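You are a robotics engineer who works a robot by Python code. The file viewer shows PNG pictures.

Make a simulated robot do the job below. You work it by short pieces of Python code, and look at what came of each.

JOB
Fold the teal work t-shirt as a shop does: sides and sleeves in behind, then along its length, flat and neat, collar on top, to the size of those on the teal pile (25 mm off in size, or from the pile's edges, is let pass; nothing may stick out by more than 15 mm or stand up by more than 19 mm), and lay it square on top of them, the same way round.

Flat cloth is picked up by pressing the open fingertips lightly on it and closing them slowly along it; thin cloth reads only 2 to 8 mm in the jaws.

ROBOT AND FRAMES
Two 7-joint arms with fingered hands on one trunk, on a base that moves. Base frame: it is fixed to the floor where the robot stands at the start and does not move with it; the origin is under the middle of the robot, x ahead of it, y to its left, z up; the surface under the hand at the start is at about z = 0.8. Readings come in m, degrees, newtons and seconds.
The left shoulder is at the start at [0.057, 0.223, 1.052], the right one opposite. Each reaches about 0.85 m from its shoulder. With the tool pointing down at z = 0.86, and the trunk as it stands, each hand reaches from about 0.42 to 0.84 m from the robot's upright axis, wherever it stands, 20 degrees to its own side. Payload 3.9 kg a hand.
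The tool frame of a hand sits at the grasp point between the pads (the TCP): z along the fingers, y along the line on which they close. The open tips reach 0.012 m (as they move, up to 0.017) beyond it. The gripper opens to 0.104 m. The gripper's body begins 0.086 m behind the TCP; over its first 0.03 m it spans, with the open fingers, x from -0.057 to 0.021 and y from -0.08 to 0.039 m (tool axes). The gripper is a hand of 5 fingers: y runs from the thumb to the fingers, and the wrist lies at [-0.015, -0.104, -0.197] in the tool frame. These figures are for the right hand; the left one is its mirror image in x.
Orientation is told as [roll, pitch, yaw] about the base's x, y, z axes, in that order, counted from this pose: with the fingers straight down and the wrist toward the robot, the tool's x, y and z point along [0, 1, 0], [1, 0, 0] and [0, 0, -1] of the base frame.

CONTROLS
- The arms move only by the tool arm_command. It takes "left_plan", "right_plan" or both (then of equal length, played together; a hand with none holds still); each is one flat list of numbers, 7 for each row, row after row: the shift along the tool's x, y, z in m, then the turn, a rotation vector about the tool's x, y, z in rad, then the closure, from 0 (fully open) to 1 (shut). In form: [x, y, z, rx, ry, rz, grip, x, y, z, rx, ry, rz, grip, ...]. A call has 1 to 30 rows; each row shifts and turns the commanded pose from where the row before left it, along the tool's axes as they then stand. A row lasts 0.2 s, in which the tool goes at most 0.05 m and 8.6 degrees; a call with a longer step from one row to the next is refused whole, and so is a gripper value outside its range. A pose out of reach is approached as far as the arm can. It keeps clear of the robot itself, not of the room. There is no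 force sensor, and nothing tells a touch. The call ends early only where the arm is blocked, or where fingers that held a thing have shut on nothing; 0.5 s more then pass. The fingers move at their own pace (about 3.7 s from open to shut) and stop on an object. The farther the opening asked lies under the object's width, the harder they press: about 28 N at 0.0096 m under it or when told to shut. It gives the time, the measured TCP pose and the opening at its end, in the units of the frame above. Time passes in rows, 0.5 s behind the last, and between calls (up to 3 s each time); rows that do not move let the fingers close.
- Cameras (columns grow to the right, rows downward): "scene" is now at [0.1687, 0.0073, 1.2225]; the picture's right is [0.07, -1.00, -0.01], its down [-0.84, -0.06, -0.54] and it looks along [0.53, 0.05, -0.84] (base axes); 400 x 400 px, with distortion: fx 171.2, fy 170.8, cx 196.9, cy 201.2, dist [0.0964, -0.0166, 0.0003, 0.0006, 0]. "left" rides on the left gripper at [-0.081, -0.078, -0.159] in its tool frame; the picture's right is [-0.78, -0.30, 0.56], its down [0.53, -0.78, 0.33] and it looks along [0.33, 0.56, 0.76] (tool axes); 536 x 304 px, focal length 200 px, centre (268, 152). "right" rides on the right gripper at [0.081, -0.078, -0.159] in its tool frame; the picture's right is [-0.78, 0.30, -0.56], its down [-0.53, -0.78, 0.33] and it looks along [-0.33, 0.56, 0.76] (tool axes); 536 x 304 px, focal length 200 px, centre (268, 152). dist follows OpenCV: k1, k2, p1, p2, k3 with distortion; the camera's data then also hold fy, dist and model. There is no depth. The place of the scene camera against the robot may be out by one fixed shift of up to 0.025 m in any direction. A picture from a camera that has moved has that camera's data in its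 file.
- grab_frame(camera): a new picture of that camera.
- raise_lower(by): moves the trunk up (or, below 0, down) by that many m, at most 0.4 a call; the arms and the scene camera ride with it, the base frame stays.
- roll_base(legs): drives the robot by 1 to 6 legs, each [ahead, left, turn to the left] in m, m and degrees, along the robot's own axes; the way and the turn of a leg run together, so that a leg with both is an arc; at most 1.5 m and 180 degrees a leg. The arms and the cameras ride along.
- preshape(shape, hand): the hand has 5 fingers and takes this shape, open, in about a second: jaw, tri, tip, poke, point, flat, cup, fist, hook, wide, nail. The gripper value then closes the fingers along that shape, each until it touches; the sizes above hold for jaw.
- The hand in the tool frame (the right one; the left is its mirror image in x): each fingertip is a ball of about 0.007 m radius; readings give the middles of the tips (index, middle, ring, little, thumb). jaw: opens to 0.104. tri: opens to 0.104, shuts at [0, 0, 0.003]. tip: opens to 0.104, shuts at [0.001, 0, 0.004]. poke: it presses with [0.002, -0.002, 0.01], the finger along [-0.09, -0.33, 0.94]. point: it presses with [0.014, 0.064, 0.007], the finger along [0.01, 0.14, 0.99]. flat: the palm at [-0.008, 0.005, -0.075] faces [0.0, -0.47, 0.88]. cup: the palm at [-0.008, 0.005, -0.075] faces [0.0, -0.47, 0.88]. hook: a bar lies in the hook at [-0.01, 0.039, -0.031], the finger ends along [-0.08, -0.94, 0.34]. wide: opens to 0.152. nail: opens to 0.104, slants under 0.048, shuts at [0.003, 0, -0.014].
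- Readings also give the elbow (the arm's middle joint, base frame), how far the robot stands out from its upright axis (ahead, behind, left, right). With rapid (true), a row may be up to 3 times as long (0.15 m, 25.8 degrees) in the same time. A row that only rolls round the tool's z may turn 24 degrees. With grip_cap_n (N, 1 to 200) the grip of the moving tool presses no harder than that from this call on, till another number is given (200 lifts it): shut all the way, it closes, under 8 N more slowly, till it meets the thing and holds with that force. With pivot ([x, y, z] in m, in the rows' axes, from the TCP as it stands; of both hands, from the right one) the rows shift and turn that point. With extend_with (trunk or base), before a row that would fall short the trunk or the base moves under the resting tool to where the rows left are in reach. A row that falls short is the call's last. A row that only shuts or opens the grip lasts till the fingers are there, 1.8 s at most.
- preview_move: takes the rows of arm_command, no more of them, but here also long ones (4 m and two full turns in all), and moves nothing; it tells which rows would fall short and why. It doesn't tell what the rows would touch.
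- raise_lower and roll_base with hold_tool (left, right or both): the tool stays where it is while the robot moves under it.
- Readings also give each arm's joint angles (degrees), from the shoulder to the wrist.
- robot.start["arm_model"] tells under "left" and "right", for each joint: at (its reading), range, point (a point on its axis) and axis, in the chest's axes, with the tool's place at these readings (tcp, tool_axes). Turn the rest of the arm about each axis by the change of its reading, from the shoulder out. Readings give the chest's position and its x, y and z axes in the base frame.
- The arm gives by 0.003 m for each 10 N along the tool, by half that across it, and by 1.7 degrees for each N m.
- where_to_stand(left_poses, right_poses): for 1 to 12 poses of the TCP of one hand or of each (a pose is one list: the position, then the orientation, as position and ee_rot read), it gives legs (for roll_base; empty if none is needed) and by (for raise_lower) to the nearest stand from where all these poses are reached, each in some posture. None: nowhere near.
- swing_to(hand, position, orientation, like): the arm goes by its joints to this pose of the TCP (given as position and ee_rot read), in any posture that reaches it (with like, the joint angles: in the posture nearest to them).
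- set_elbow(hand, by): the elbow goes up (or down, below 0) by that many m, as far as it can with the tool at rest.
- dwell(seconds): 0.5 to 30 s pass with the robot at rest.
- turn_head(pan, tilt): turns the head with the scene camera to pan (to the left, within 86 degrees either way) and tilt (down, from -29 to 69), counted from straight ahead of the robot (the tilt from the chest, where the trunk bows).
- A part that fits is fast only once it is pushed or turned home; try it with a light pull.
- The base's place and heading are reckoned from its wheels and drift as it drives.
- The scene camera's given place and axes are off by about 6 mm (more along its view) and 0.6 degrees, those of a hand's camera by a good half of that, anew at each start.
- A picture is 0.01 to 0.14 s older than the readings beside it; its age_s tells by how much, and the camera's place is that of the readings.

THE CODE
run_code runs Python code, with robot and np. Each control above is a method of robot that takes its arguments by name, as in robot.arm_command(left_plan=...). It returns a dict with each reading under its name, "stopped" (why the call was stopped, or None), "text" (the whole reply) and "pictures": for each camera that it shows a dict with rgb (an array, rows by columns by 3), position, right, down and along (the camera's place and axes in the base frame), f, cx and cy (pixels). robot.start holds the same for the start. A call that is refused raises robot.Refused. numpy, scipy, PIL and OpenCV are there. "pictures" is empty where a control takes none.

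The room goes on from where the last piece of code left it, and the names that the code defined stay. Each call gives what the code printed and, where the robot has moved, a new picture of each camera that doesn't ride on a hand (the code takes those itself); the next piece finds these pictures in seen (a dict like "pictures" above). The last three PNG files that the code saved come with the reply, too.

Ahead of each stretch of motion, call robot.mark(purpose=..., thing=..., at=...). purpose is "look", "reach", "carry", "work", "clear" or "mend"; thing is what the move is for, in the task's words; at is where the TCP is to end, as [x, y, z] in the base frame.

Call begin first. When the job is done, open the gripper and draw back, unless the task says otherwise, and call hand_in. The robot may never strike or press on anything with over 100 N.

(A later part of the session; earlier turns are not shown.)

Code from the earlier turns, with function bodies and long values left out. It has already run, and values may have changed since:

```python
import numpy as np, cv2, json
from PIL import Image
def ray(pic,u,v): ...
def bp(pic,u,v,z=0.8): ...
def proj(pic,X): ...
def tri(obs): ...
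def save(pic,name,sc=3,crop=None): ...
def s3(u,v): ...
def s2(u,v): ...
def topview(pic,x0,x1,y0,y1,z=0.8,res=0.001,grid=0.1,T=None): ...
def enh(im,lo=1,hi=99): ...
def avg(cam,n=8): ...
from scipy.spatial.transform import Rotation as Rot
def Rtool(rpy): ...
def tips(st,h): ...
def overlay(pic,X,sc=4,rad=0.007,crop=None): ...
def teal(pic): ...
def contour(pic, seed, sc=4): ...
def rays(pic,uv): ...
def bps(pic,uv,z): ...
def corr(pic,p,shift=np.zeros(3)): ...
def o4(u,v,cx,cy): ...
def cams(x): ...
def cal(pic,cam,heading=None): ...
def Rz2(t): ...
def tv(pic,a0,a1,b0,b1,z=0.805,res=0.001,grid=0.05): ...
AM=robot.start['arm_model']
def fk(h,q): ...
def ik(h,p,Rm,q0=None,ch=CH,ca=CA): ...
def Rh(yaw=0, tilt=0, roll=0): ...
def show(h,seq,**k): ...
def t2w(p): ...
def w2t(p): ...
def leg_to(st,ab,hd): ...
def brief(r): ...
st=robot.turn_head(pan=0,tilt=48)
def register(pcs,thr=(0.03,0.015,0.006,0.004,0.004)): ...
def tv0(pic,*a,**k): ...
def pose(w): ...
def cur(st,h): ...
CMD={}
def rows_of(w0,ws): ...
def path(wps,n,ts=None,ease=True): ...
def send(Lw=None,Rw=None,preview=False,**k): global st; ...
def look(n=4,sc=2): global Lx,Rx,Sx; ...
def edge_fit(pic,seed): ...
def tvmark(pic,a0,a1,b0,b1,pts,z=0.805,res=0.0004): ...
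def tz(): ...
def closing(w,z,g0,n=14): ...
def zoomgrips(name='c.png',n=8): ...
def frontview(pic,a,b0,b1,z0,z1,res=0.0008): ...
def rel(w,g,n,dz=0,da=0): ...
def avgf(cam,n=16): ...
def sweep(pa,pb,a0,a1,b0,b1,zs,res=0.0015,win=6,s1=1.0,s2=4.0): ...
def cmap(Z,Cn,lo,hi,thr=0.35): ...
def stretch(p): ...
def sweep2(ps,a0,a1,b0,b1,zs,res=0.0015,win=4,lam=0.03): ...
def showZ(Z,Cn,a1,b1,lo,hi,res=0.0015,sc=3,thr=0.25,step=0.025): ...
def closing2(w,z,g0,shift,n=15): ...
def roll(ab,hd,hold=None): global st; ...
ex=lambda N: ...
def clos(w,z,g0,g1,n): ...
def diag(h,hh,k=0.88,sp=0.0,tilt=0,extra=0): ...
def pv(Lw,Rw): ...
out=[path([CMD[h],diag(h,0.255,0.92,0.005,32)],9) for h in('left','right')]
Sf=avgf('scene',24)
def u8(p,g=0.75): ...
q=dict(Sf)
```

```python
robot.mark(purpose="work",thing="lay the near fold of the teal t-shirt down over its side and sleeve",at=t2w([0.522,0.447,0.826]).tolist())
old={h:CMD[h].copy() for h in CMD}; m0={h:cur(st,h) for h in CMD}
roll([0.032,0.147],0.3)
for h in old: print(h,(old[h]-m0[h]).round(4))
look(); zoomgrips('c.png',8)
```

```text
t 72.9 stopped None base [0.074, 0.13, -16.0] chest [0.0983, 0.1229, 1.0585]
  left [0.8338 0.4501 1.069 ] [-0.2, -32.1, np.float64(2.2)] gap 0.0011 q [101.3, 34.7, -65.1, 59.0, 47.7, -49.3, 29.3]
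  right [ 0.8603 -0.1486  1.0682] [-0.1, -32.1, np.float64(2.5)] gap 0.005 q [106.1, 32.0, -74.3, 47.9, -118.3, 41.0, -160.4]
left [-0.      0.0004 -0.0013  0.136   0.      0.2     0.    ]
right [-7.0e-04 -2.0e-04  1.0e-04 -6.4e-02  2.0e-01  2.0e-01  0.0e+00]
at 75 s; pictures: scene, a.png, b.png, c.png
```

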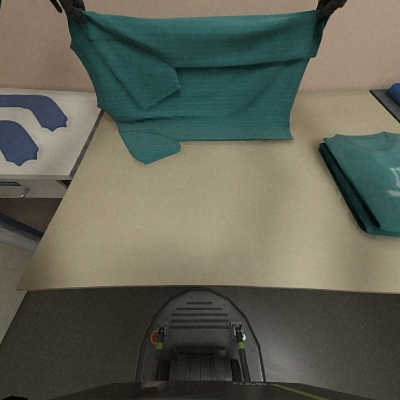

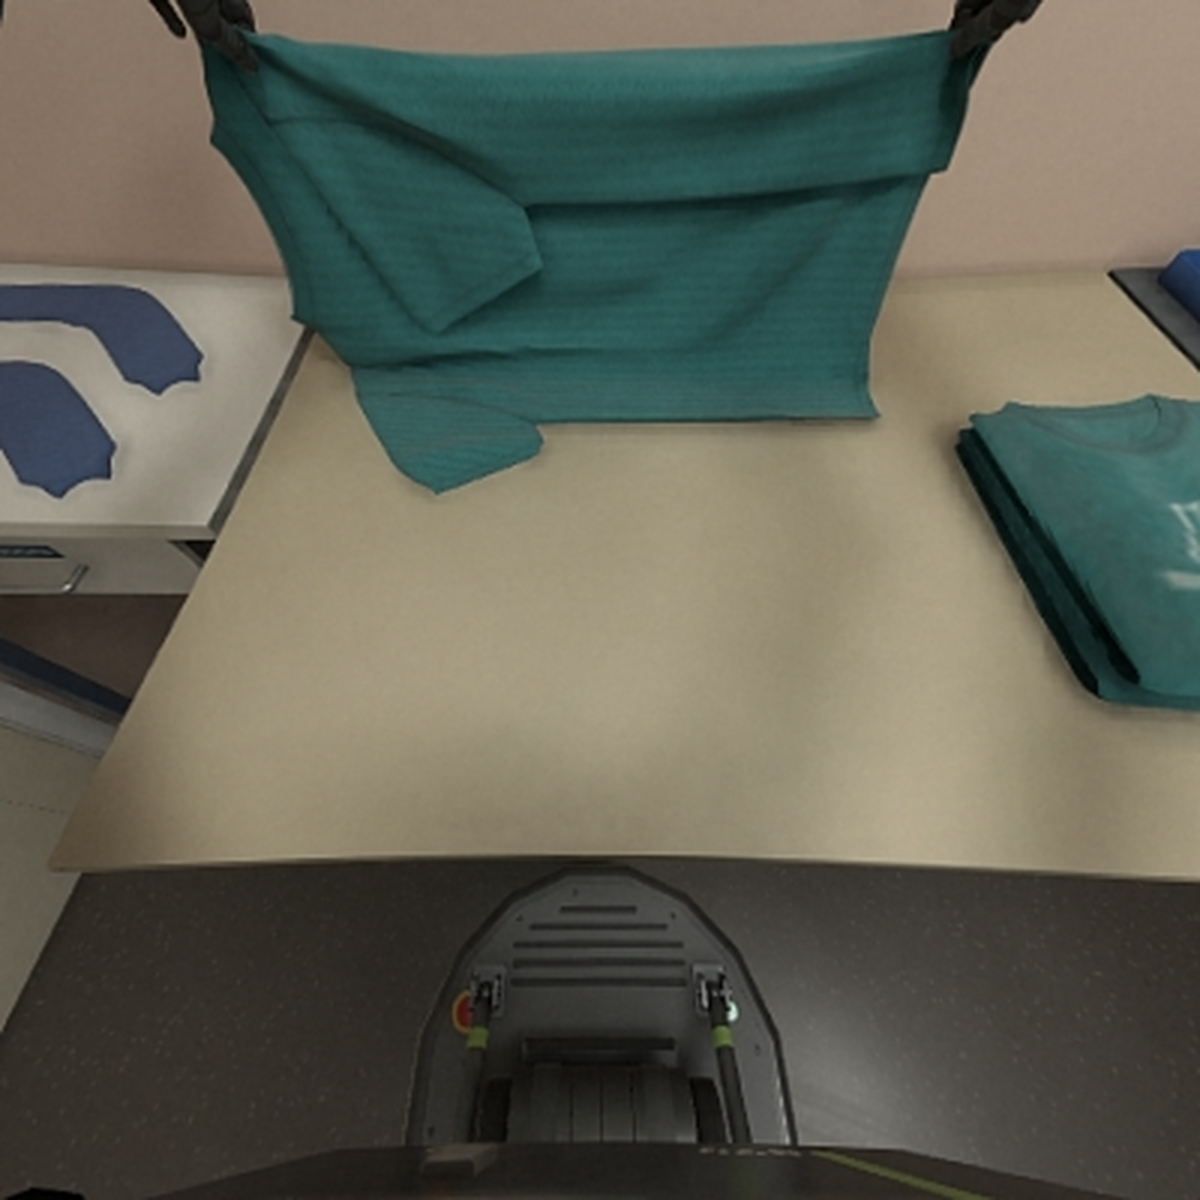

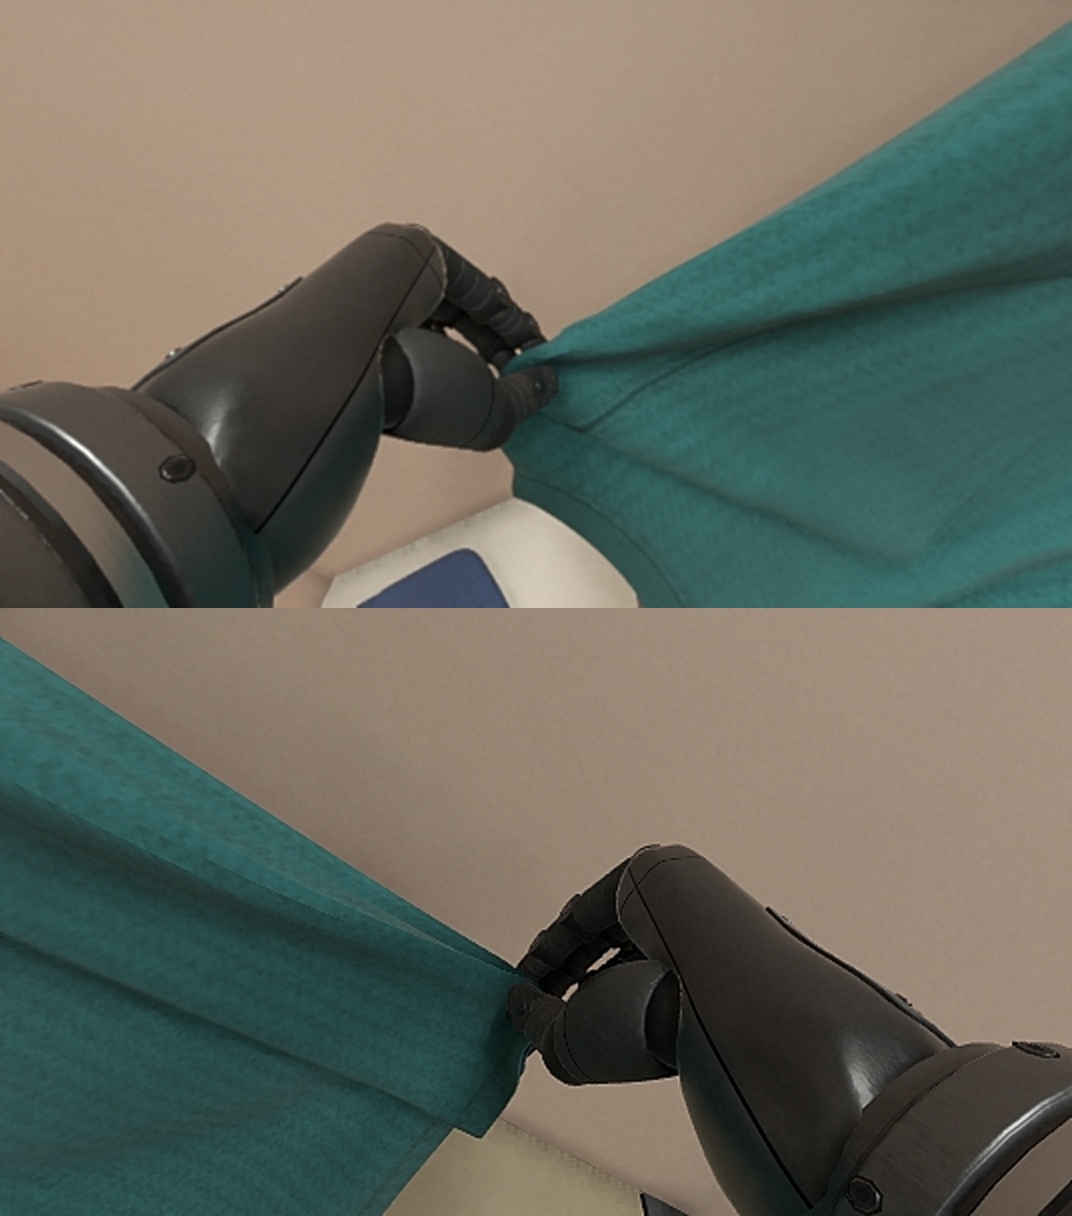

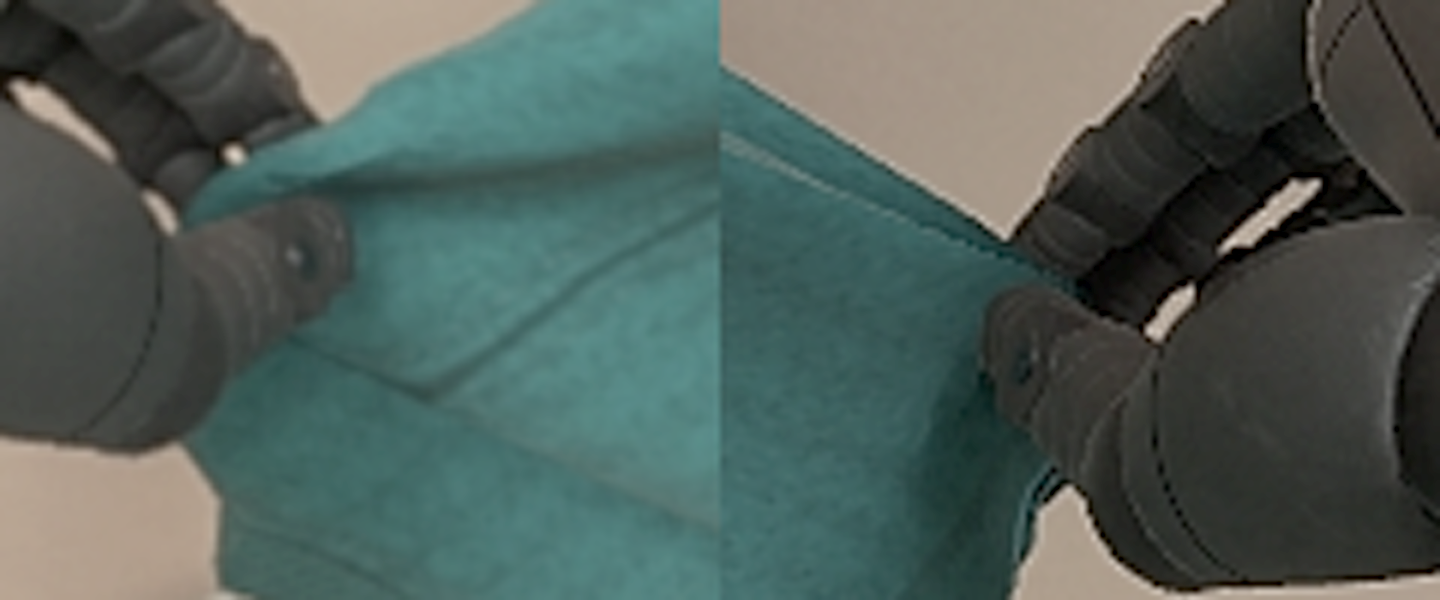

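```python
Sf2=avgf('scene',16)
def dn(h,hh,sl,tilt=32,sp=0.005):
    return diag(h,hh,1.0,sp,tilt,sl)
out=[path([CMD[h],dn(h,0.235,0.068),dn(h,0.18,0.06),dn(h,0.105,0.052)],11) for h in('left','right')]
r=send(*out); look(); q=avg('scene',12); save(q,'c.png',5,(60,60,340,190))
```

```text
t 77.8 stopped None base [0.0739, 0.13, -16.0] chest [0.097, 0.1232, 1.0583]
  left [0.6793 0.4485 0.9167] [-0.2, -32.0, np.float64(2.2)] gap 0.0011 q [75.9, 60.9, -64.1, 108.0, 24.6, -53.3, 61.8]
  right [ 0.7033 -0.1507  0.917 ] [-0.2, -32.1, np.float64(2.5)] gap 0.005 q [84.3, 61.4, -74.3, 102.5, -151.6, 44.7, -119.2]
at 78 s; pictures: scene, a.png, b.png, c.png
```

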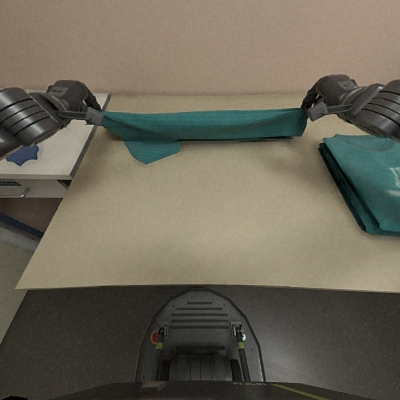

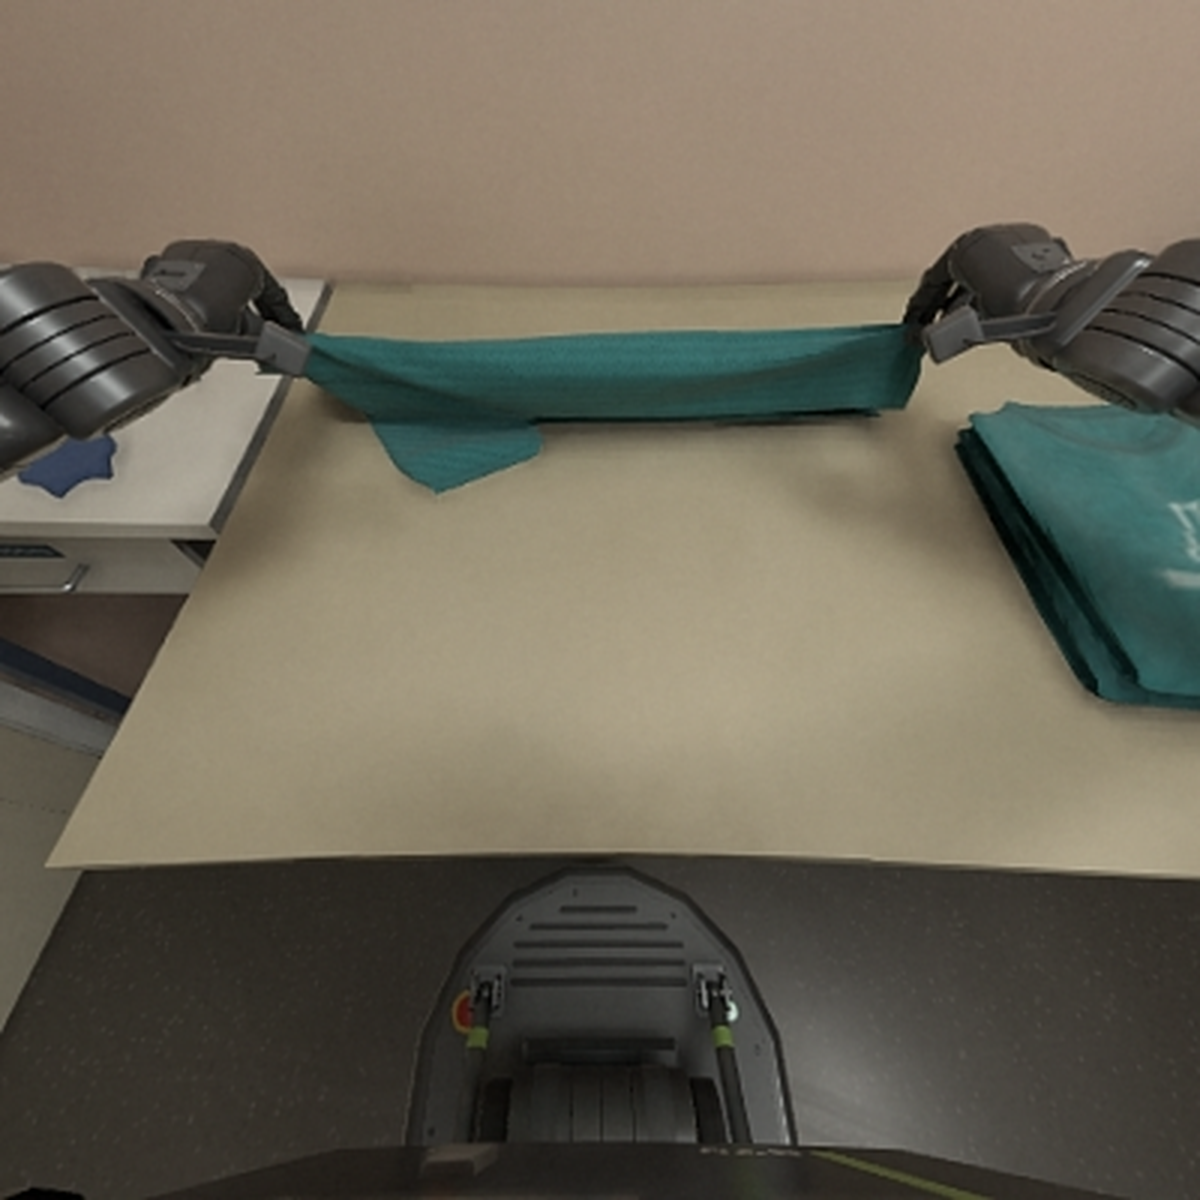

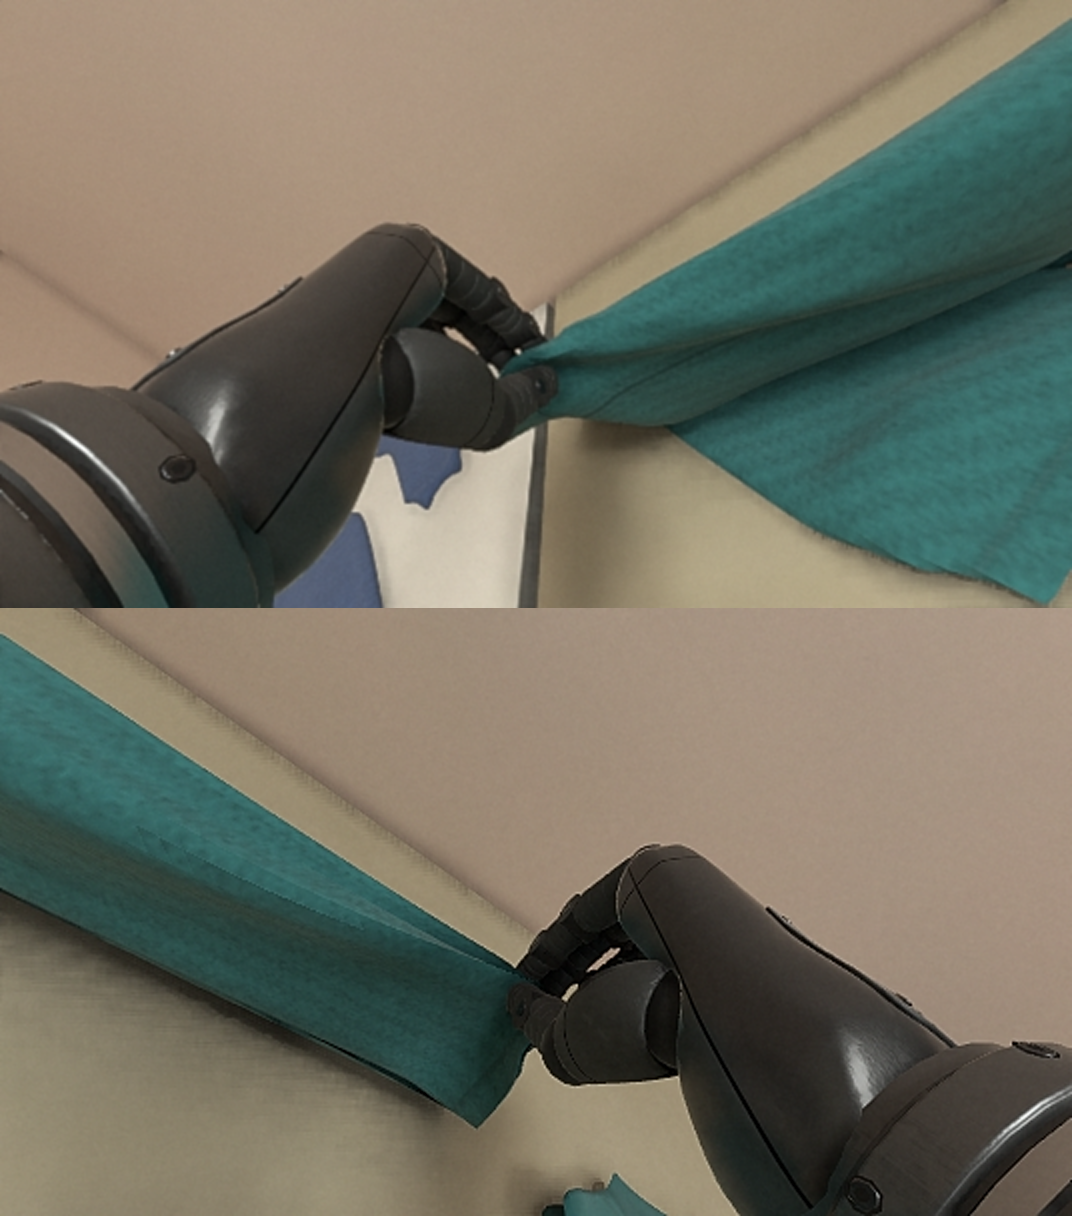

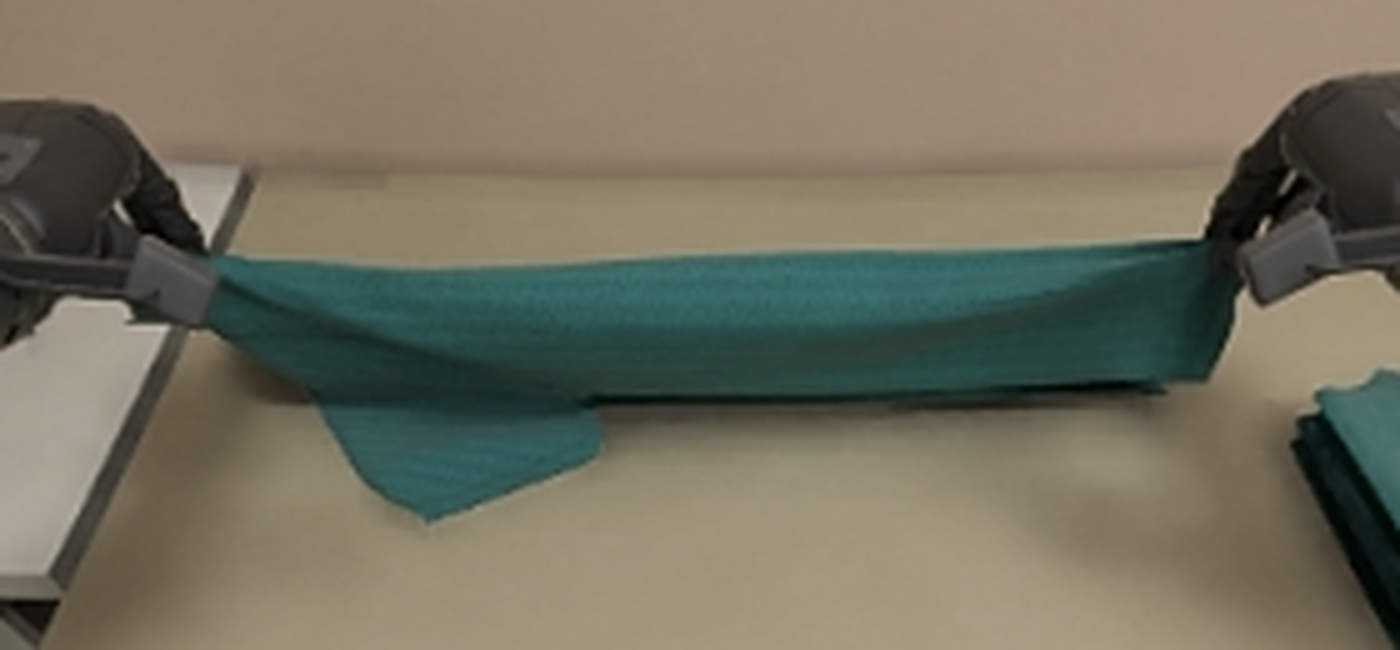

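```python
def at(h,a,hh,tilt=32,sp=0.005): return dn(h,hh,a-0.522-hh,tilt,sp)
out=[path([CMD[h],at(h,0.657,0.086),at(h,0.617,0.062),at(h,0.578,0.038,33),at(h,0.550,0.018,35,0.004)],11) for h in('left','right')]
print(pv(*out))
r=send(*out); look(); Image.fromarray(tv(Sx,0.4,0.95,-0.3,0.6,res=0.0007,z=0.815)).save('c.png')
```

```text
every row is in reach
t 81.2 stopped None base [0.0739, 0.13, -16.0] chest [0.0956, 0.124, 1.0584]
  left [0.5504 0.4464 0.8307] [-0.3, -34.6, np.float64(2.2)] gap 0.0011 q [55.3, 76.3, -68.1, 131.0, -5.6, -54.8, 88.9]
  right [ 0.5751 -0.1519  0.8297] [0.0, -35.1, np.float64(2.3)] gap 0.0048 q [11.8, 39.7, -1.3, 126.0, -163.4, 51.8, -152.4]
at 81 s; pictures: scene, a.png, b.png, c.png
```

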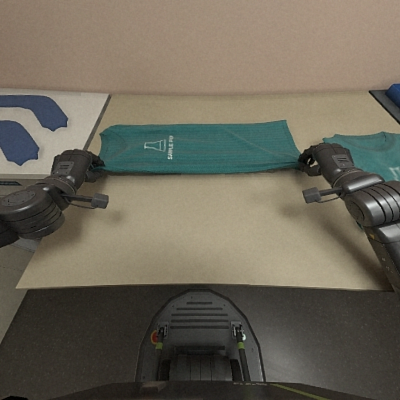

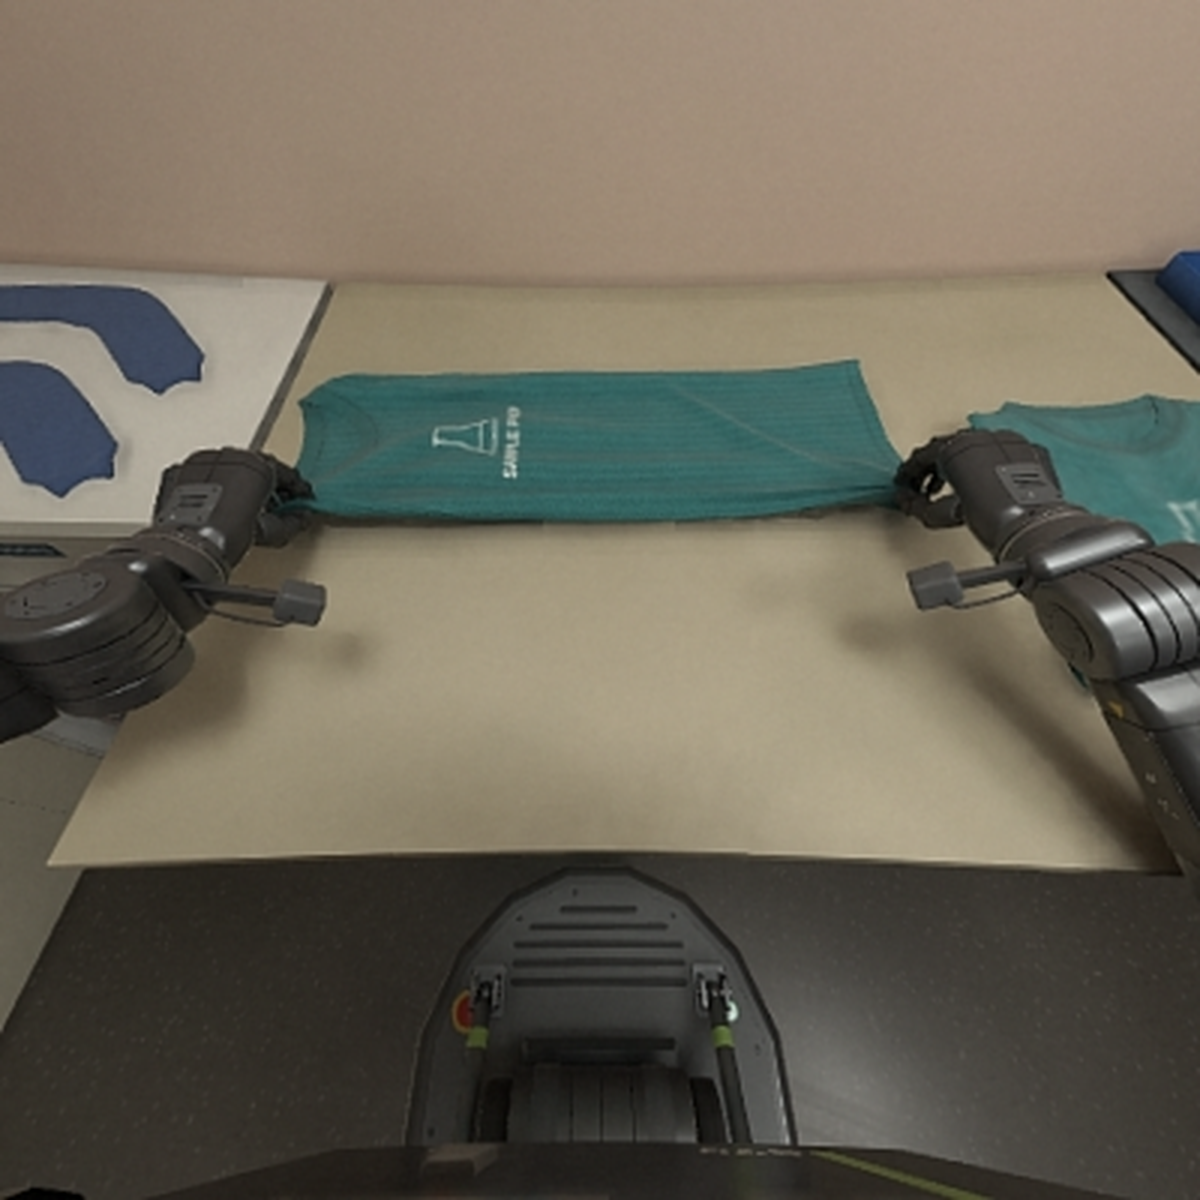

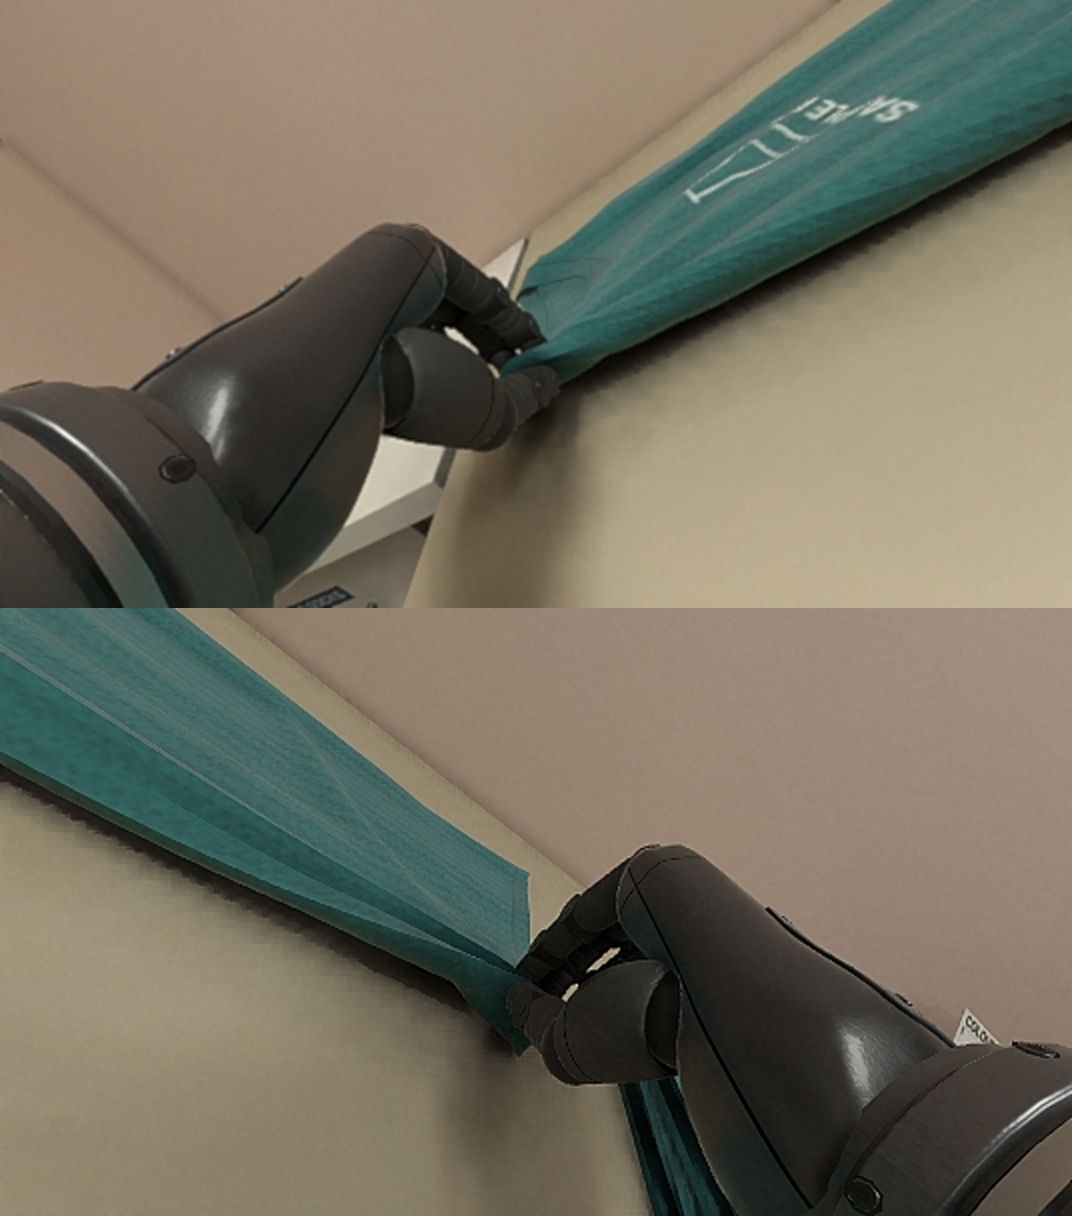

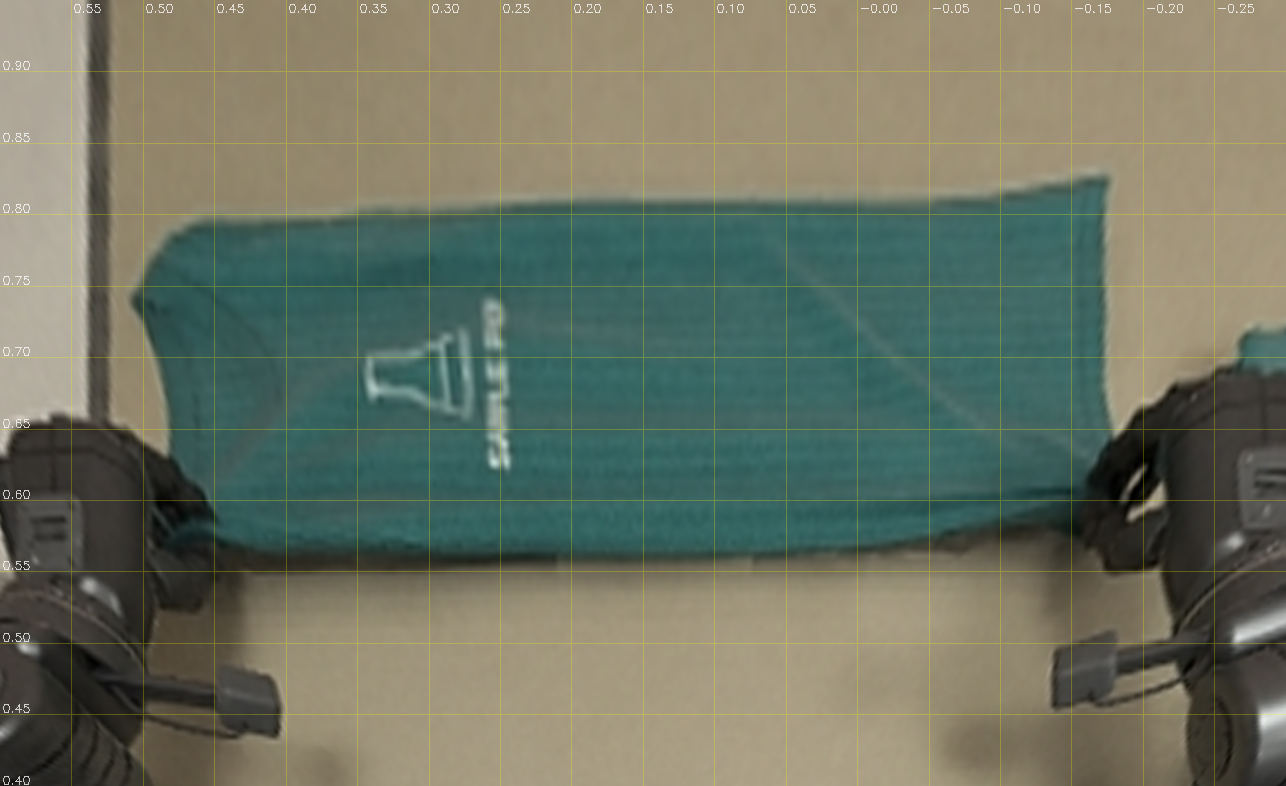

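```python
print(w2t(st['left_elbow']).round(3),w2t(st['right_elbow']).round(3),st['stands out'])
def armpts(h,st):
    m=AM[h]; q=st[h+'_joint angles']; P=np.array(m['point'],float)
    for i in range(6,-1,-1):
        ax=np.array(m['axis'][i]); Q=Rot.from_rotvec(ax/np.linalg.norm(ax)*np.radians(q[i]-m['at'][i])).as_matrix(); o=np.array(m['point'][i])
        P[i+1:]=o+(P[i+1:]-o)@Q.T
    return w2t(P@np.array(st['chest axes'])+st['chest position'])
print(armpts('right',st).round(3)); print(armpts('left',st).round(3))
```

```text
[0.162 0.685 0.991] [ 0.126 -0.285  0.801] [0.56, 0.42, 0.61, 0.51]
[[ 0.092 -0.006  1.053]
 [ 0.093 -0.076  1.053]
 [ 0.096 -0.139  0.977]
 [ 0.125 -0.284  0.801]
 [ 0.213 -0.256  0.835]
 [ 0.375 -0.175  0.933]
 [ 0.427 -0.172  0.916]]
[[0.089 0.301 1.052]
 [0.089 0.37  1.052]
 [0.105 0.466 1.036]
 [0.16  0.685 0.991]
 [0.231 0.619 0.968]
 [0.35  0.455 0.935]
 [0.402 0.457 0.918]]
at 81 s; pictures: none, as the robot has not moved
```

```python
out=[path([CMD['left'],at('left',0.523,0.015,28,0.004)],6),path([CMD['right'],at('right',0.520,0.015,22,0.004)],6)]
t_=pv(*out); print(t_)
if 'every row' in t_:
    r=send(*out); print(armpts('right',st).round(3)[3:]); look(); Image.fromarray(tv(Sx,0.4,0.95,-0.3,0.6,res=0.0007,z=0.815)).save('c.png')
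```

```text
every row is in reach
t 83.6 stopped None base [0.0739, 0.13, -16.0] chest [0.0956, 0.124, 1.0584]
  left [0.5233 0.4461 0.8267] [0.0, -27.9, np.float64(2.2)] gap 0.0011 q [57.0, 79.0, -67.7, 134.9, 5.3, -57.1, 83.5]
  right [ 0.5447 -0.1524  0.8269] [-0.1, -22.0, np.float64(2.2)] gap 0.0021 q [16.6, 45.8, -2.8, 129.2, -153.2, 68.6, -150.5]
[[ 0.143 -0.31   0.828]
 [ 0.226 -0.273  0.868]
 [ 0.372 -0.173  0.972]
 [ 0.42  -0.172  0.944]]
at 85 s; pictures: scene, a.png, b.png, c.png
```

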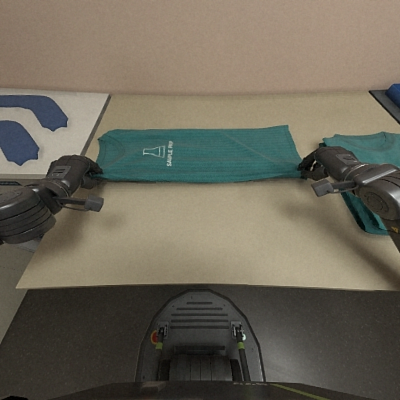

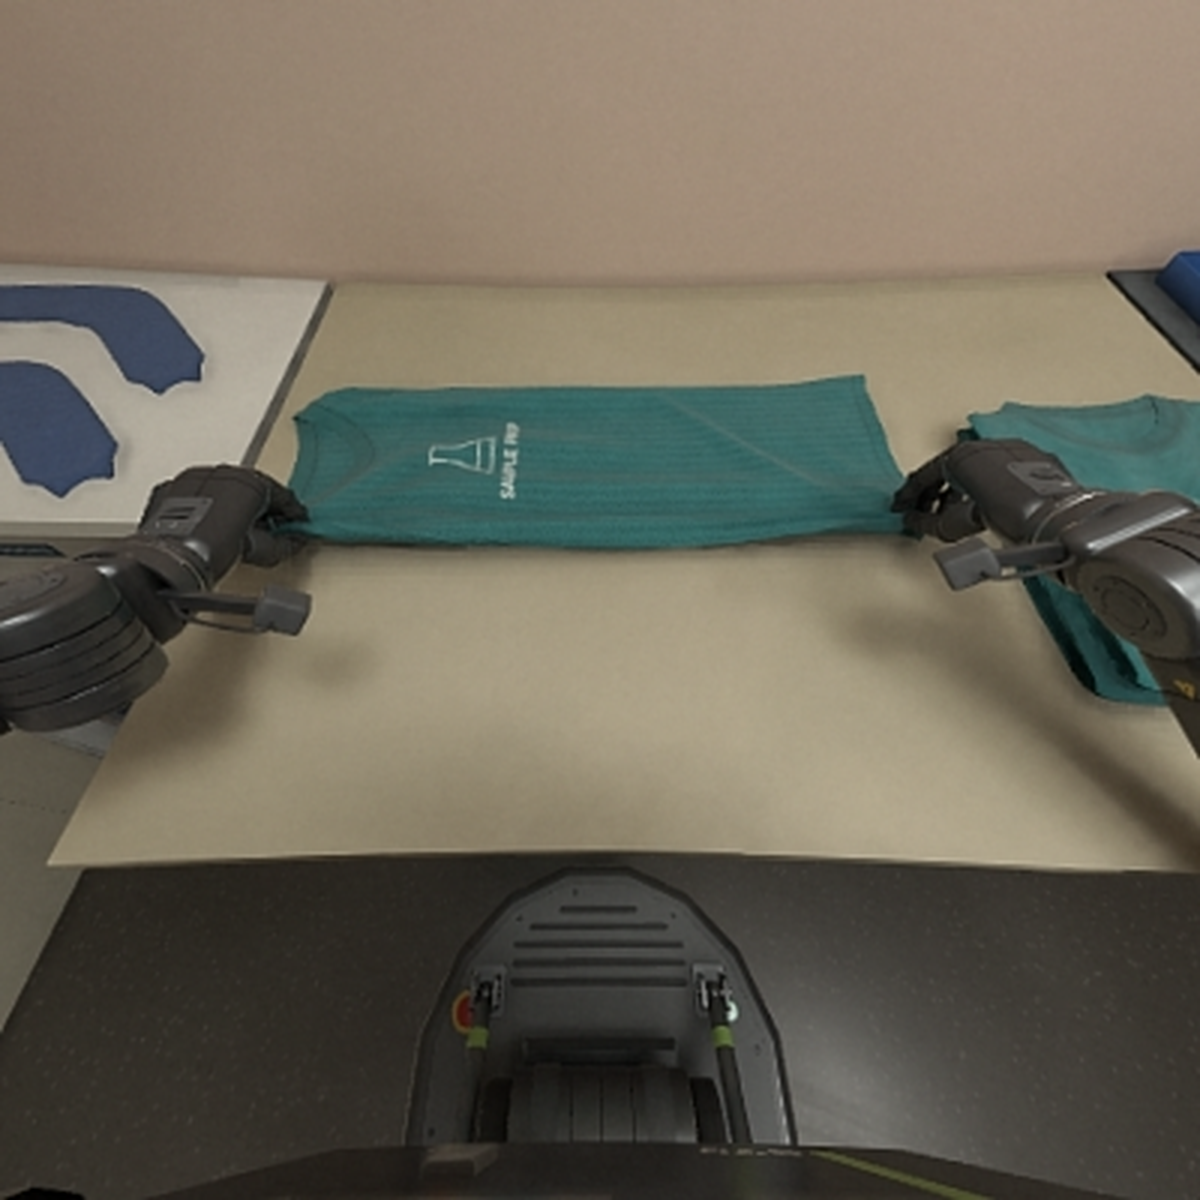

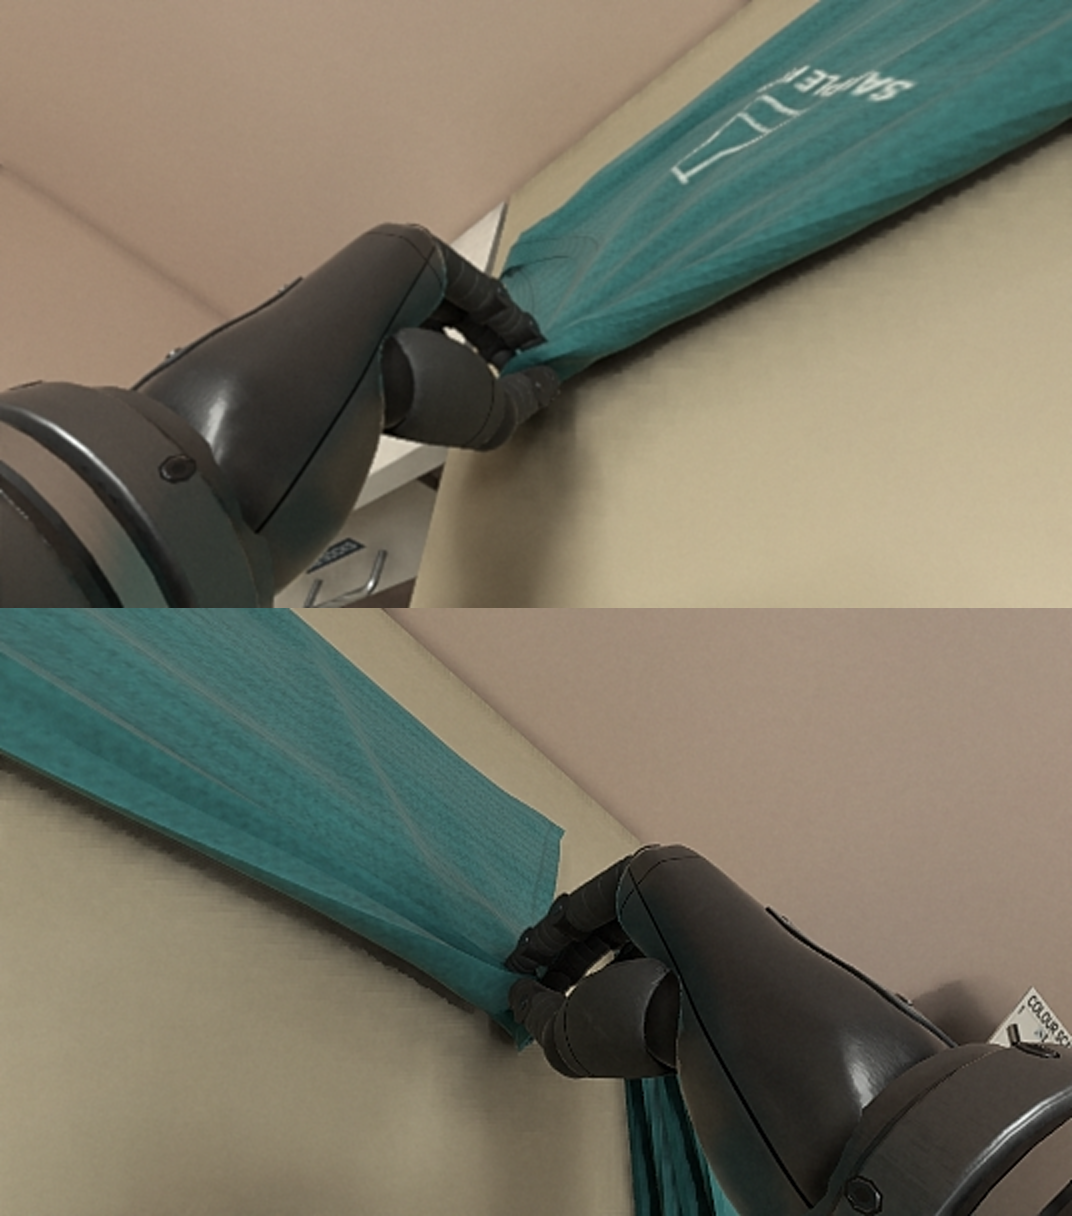

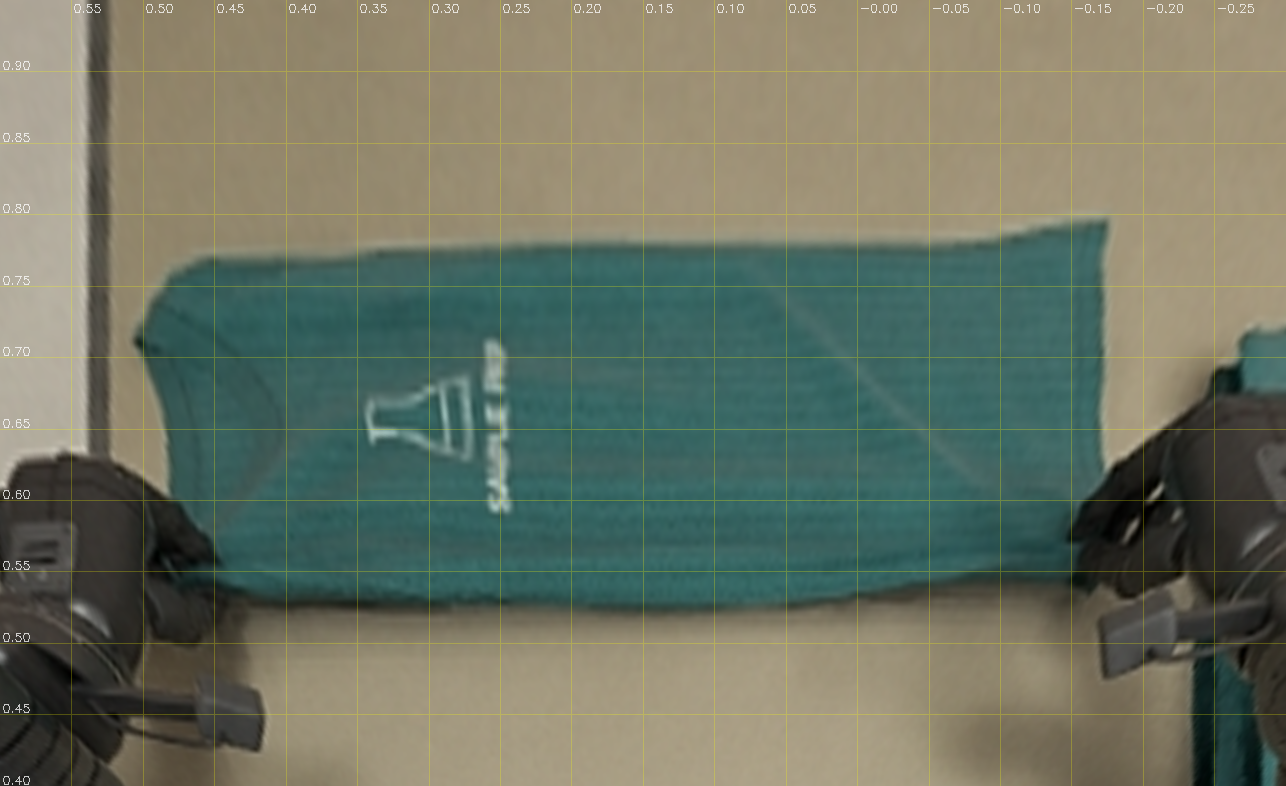

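```python
Sf,Lf,Rf=avgf('scene',24),avgf('left'),avgf('right')
Z,Cn=sweep2([Sf,Lf,Rf],0.49,0.82,-0.225,0.55,np.arange(0.80,0.86,0.001))
Image.fromarray(showZ(Z,Cn,0.82,0.55,0.8,0.85)).save('a.png')
Image.fromarray(cv2.resize(stretch(Sf)[115:195,85:315],None,fx=6,fy=6,interpolation=cv2.INTER_CUBIC)).save('b.png')
l=u8(Lf['rgb'])[0:220,230:536]; r_=u8(Rf['rgb'])[0:220,0:306]
Image.fromarray(cv2.resize(np.hstack([l,r_]),None,fx=2.6,fy=2.6,interpolation=cv2.INTER_CUBIC)).save('c.png')
```

```text
at 85 s; pictures: a.png, b.png, c.png
```

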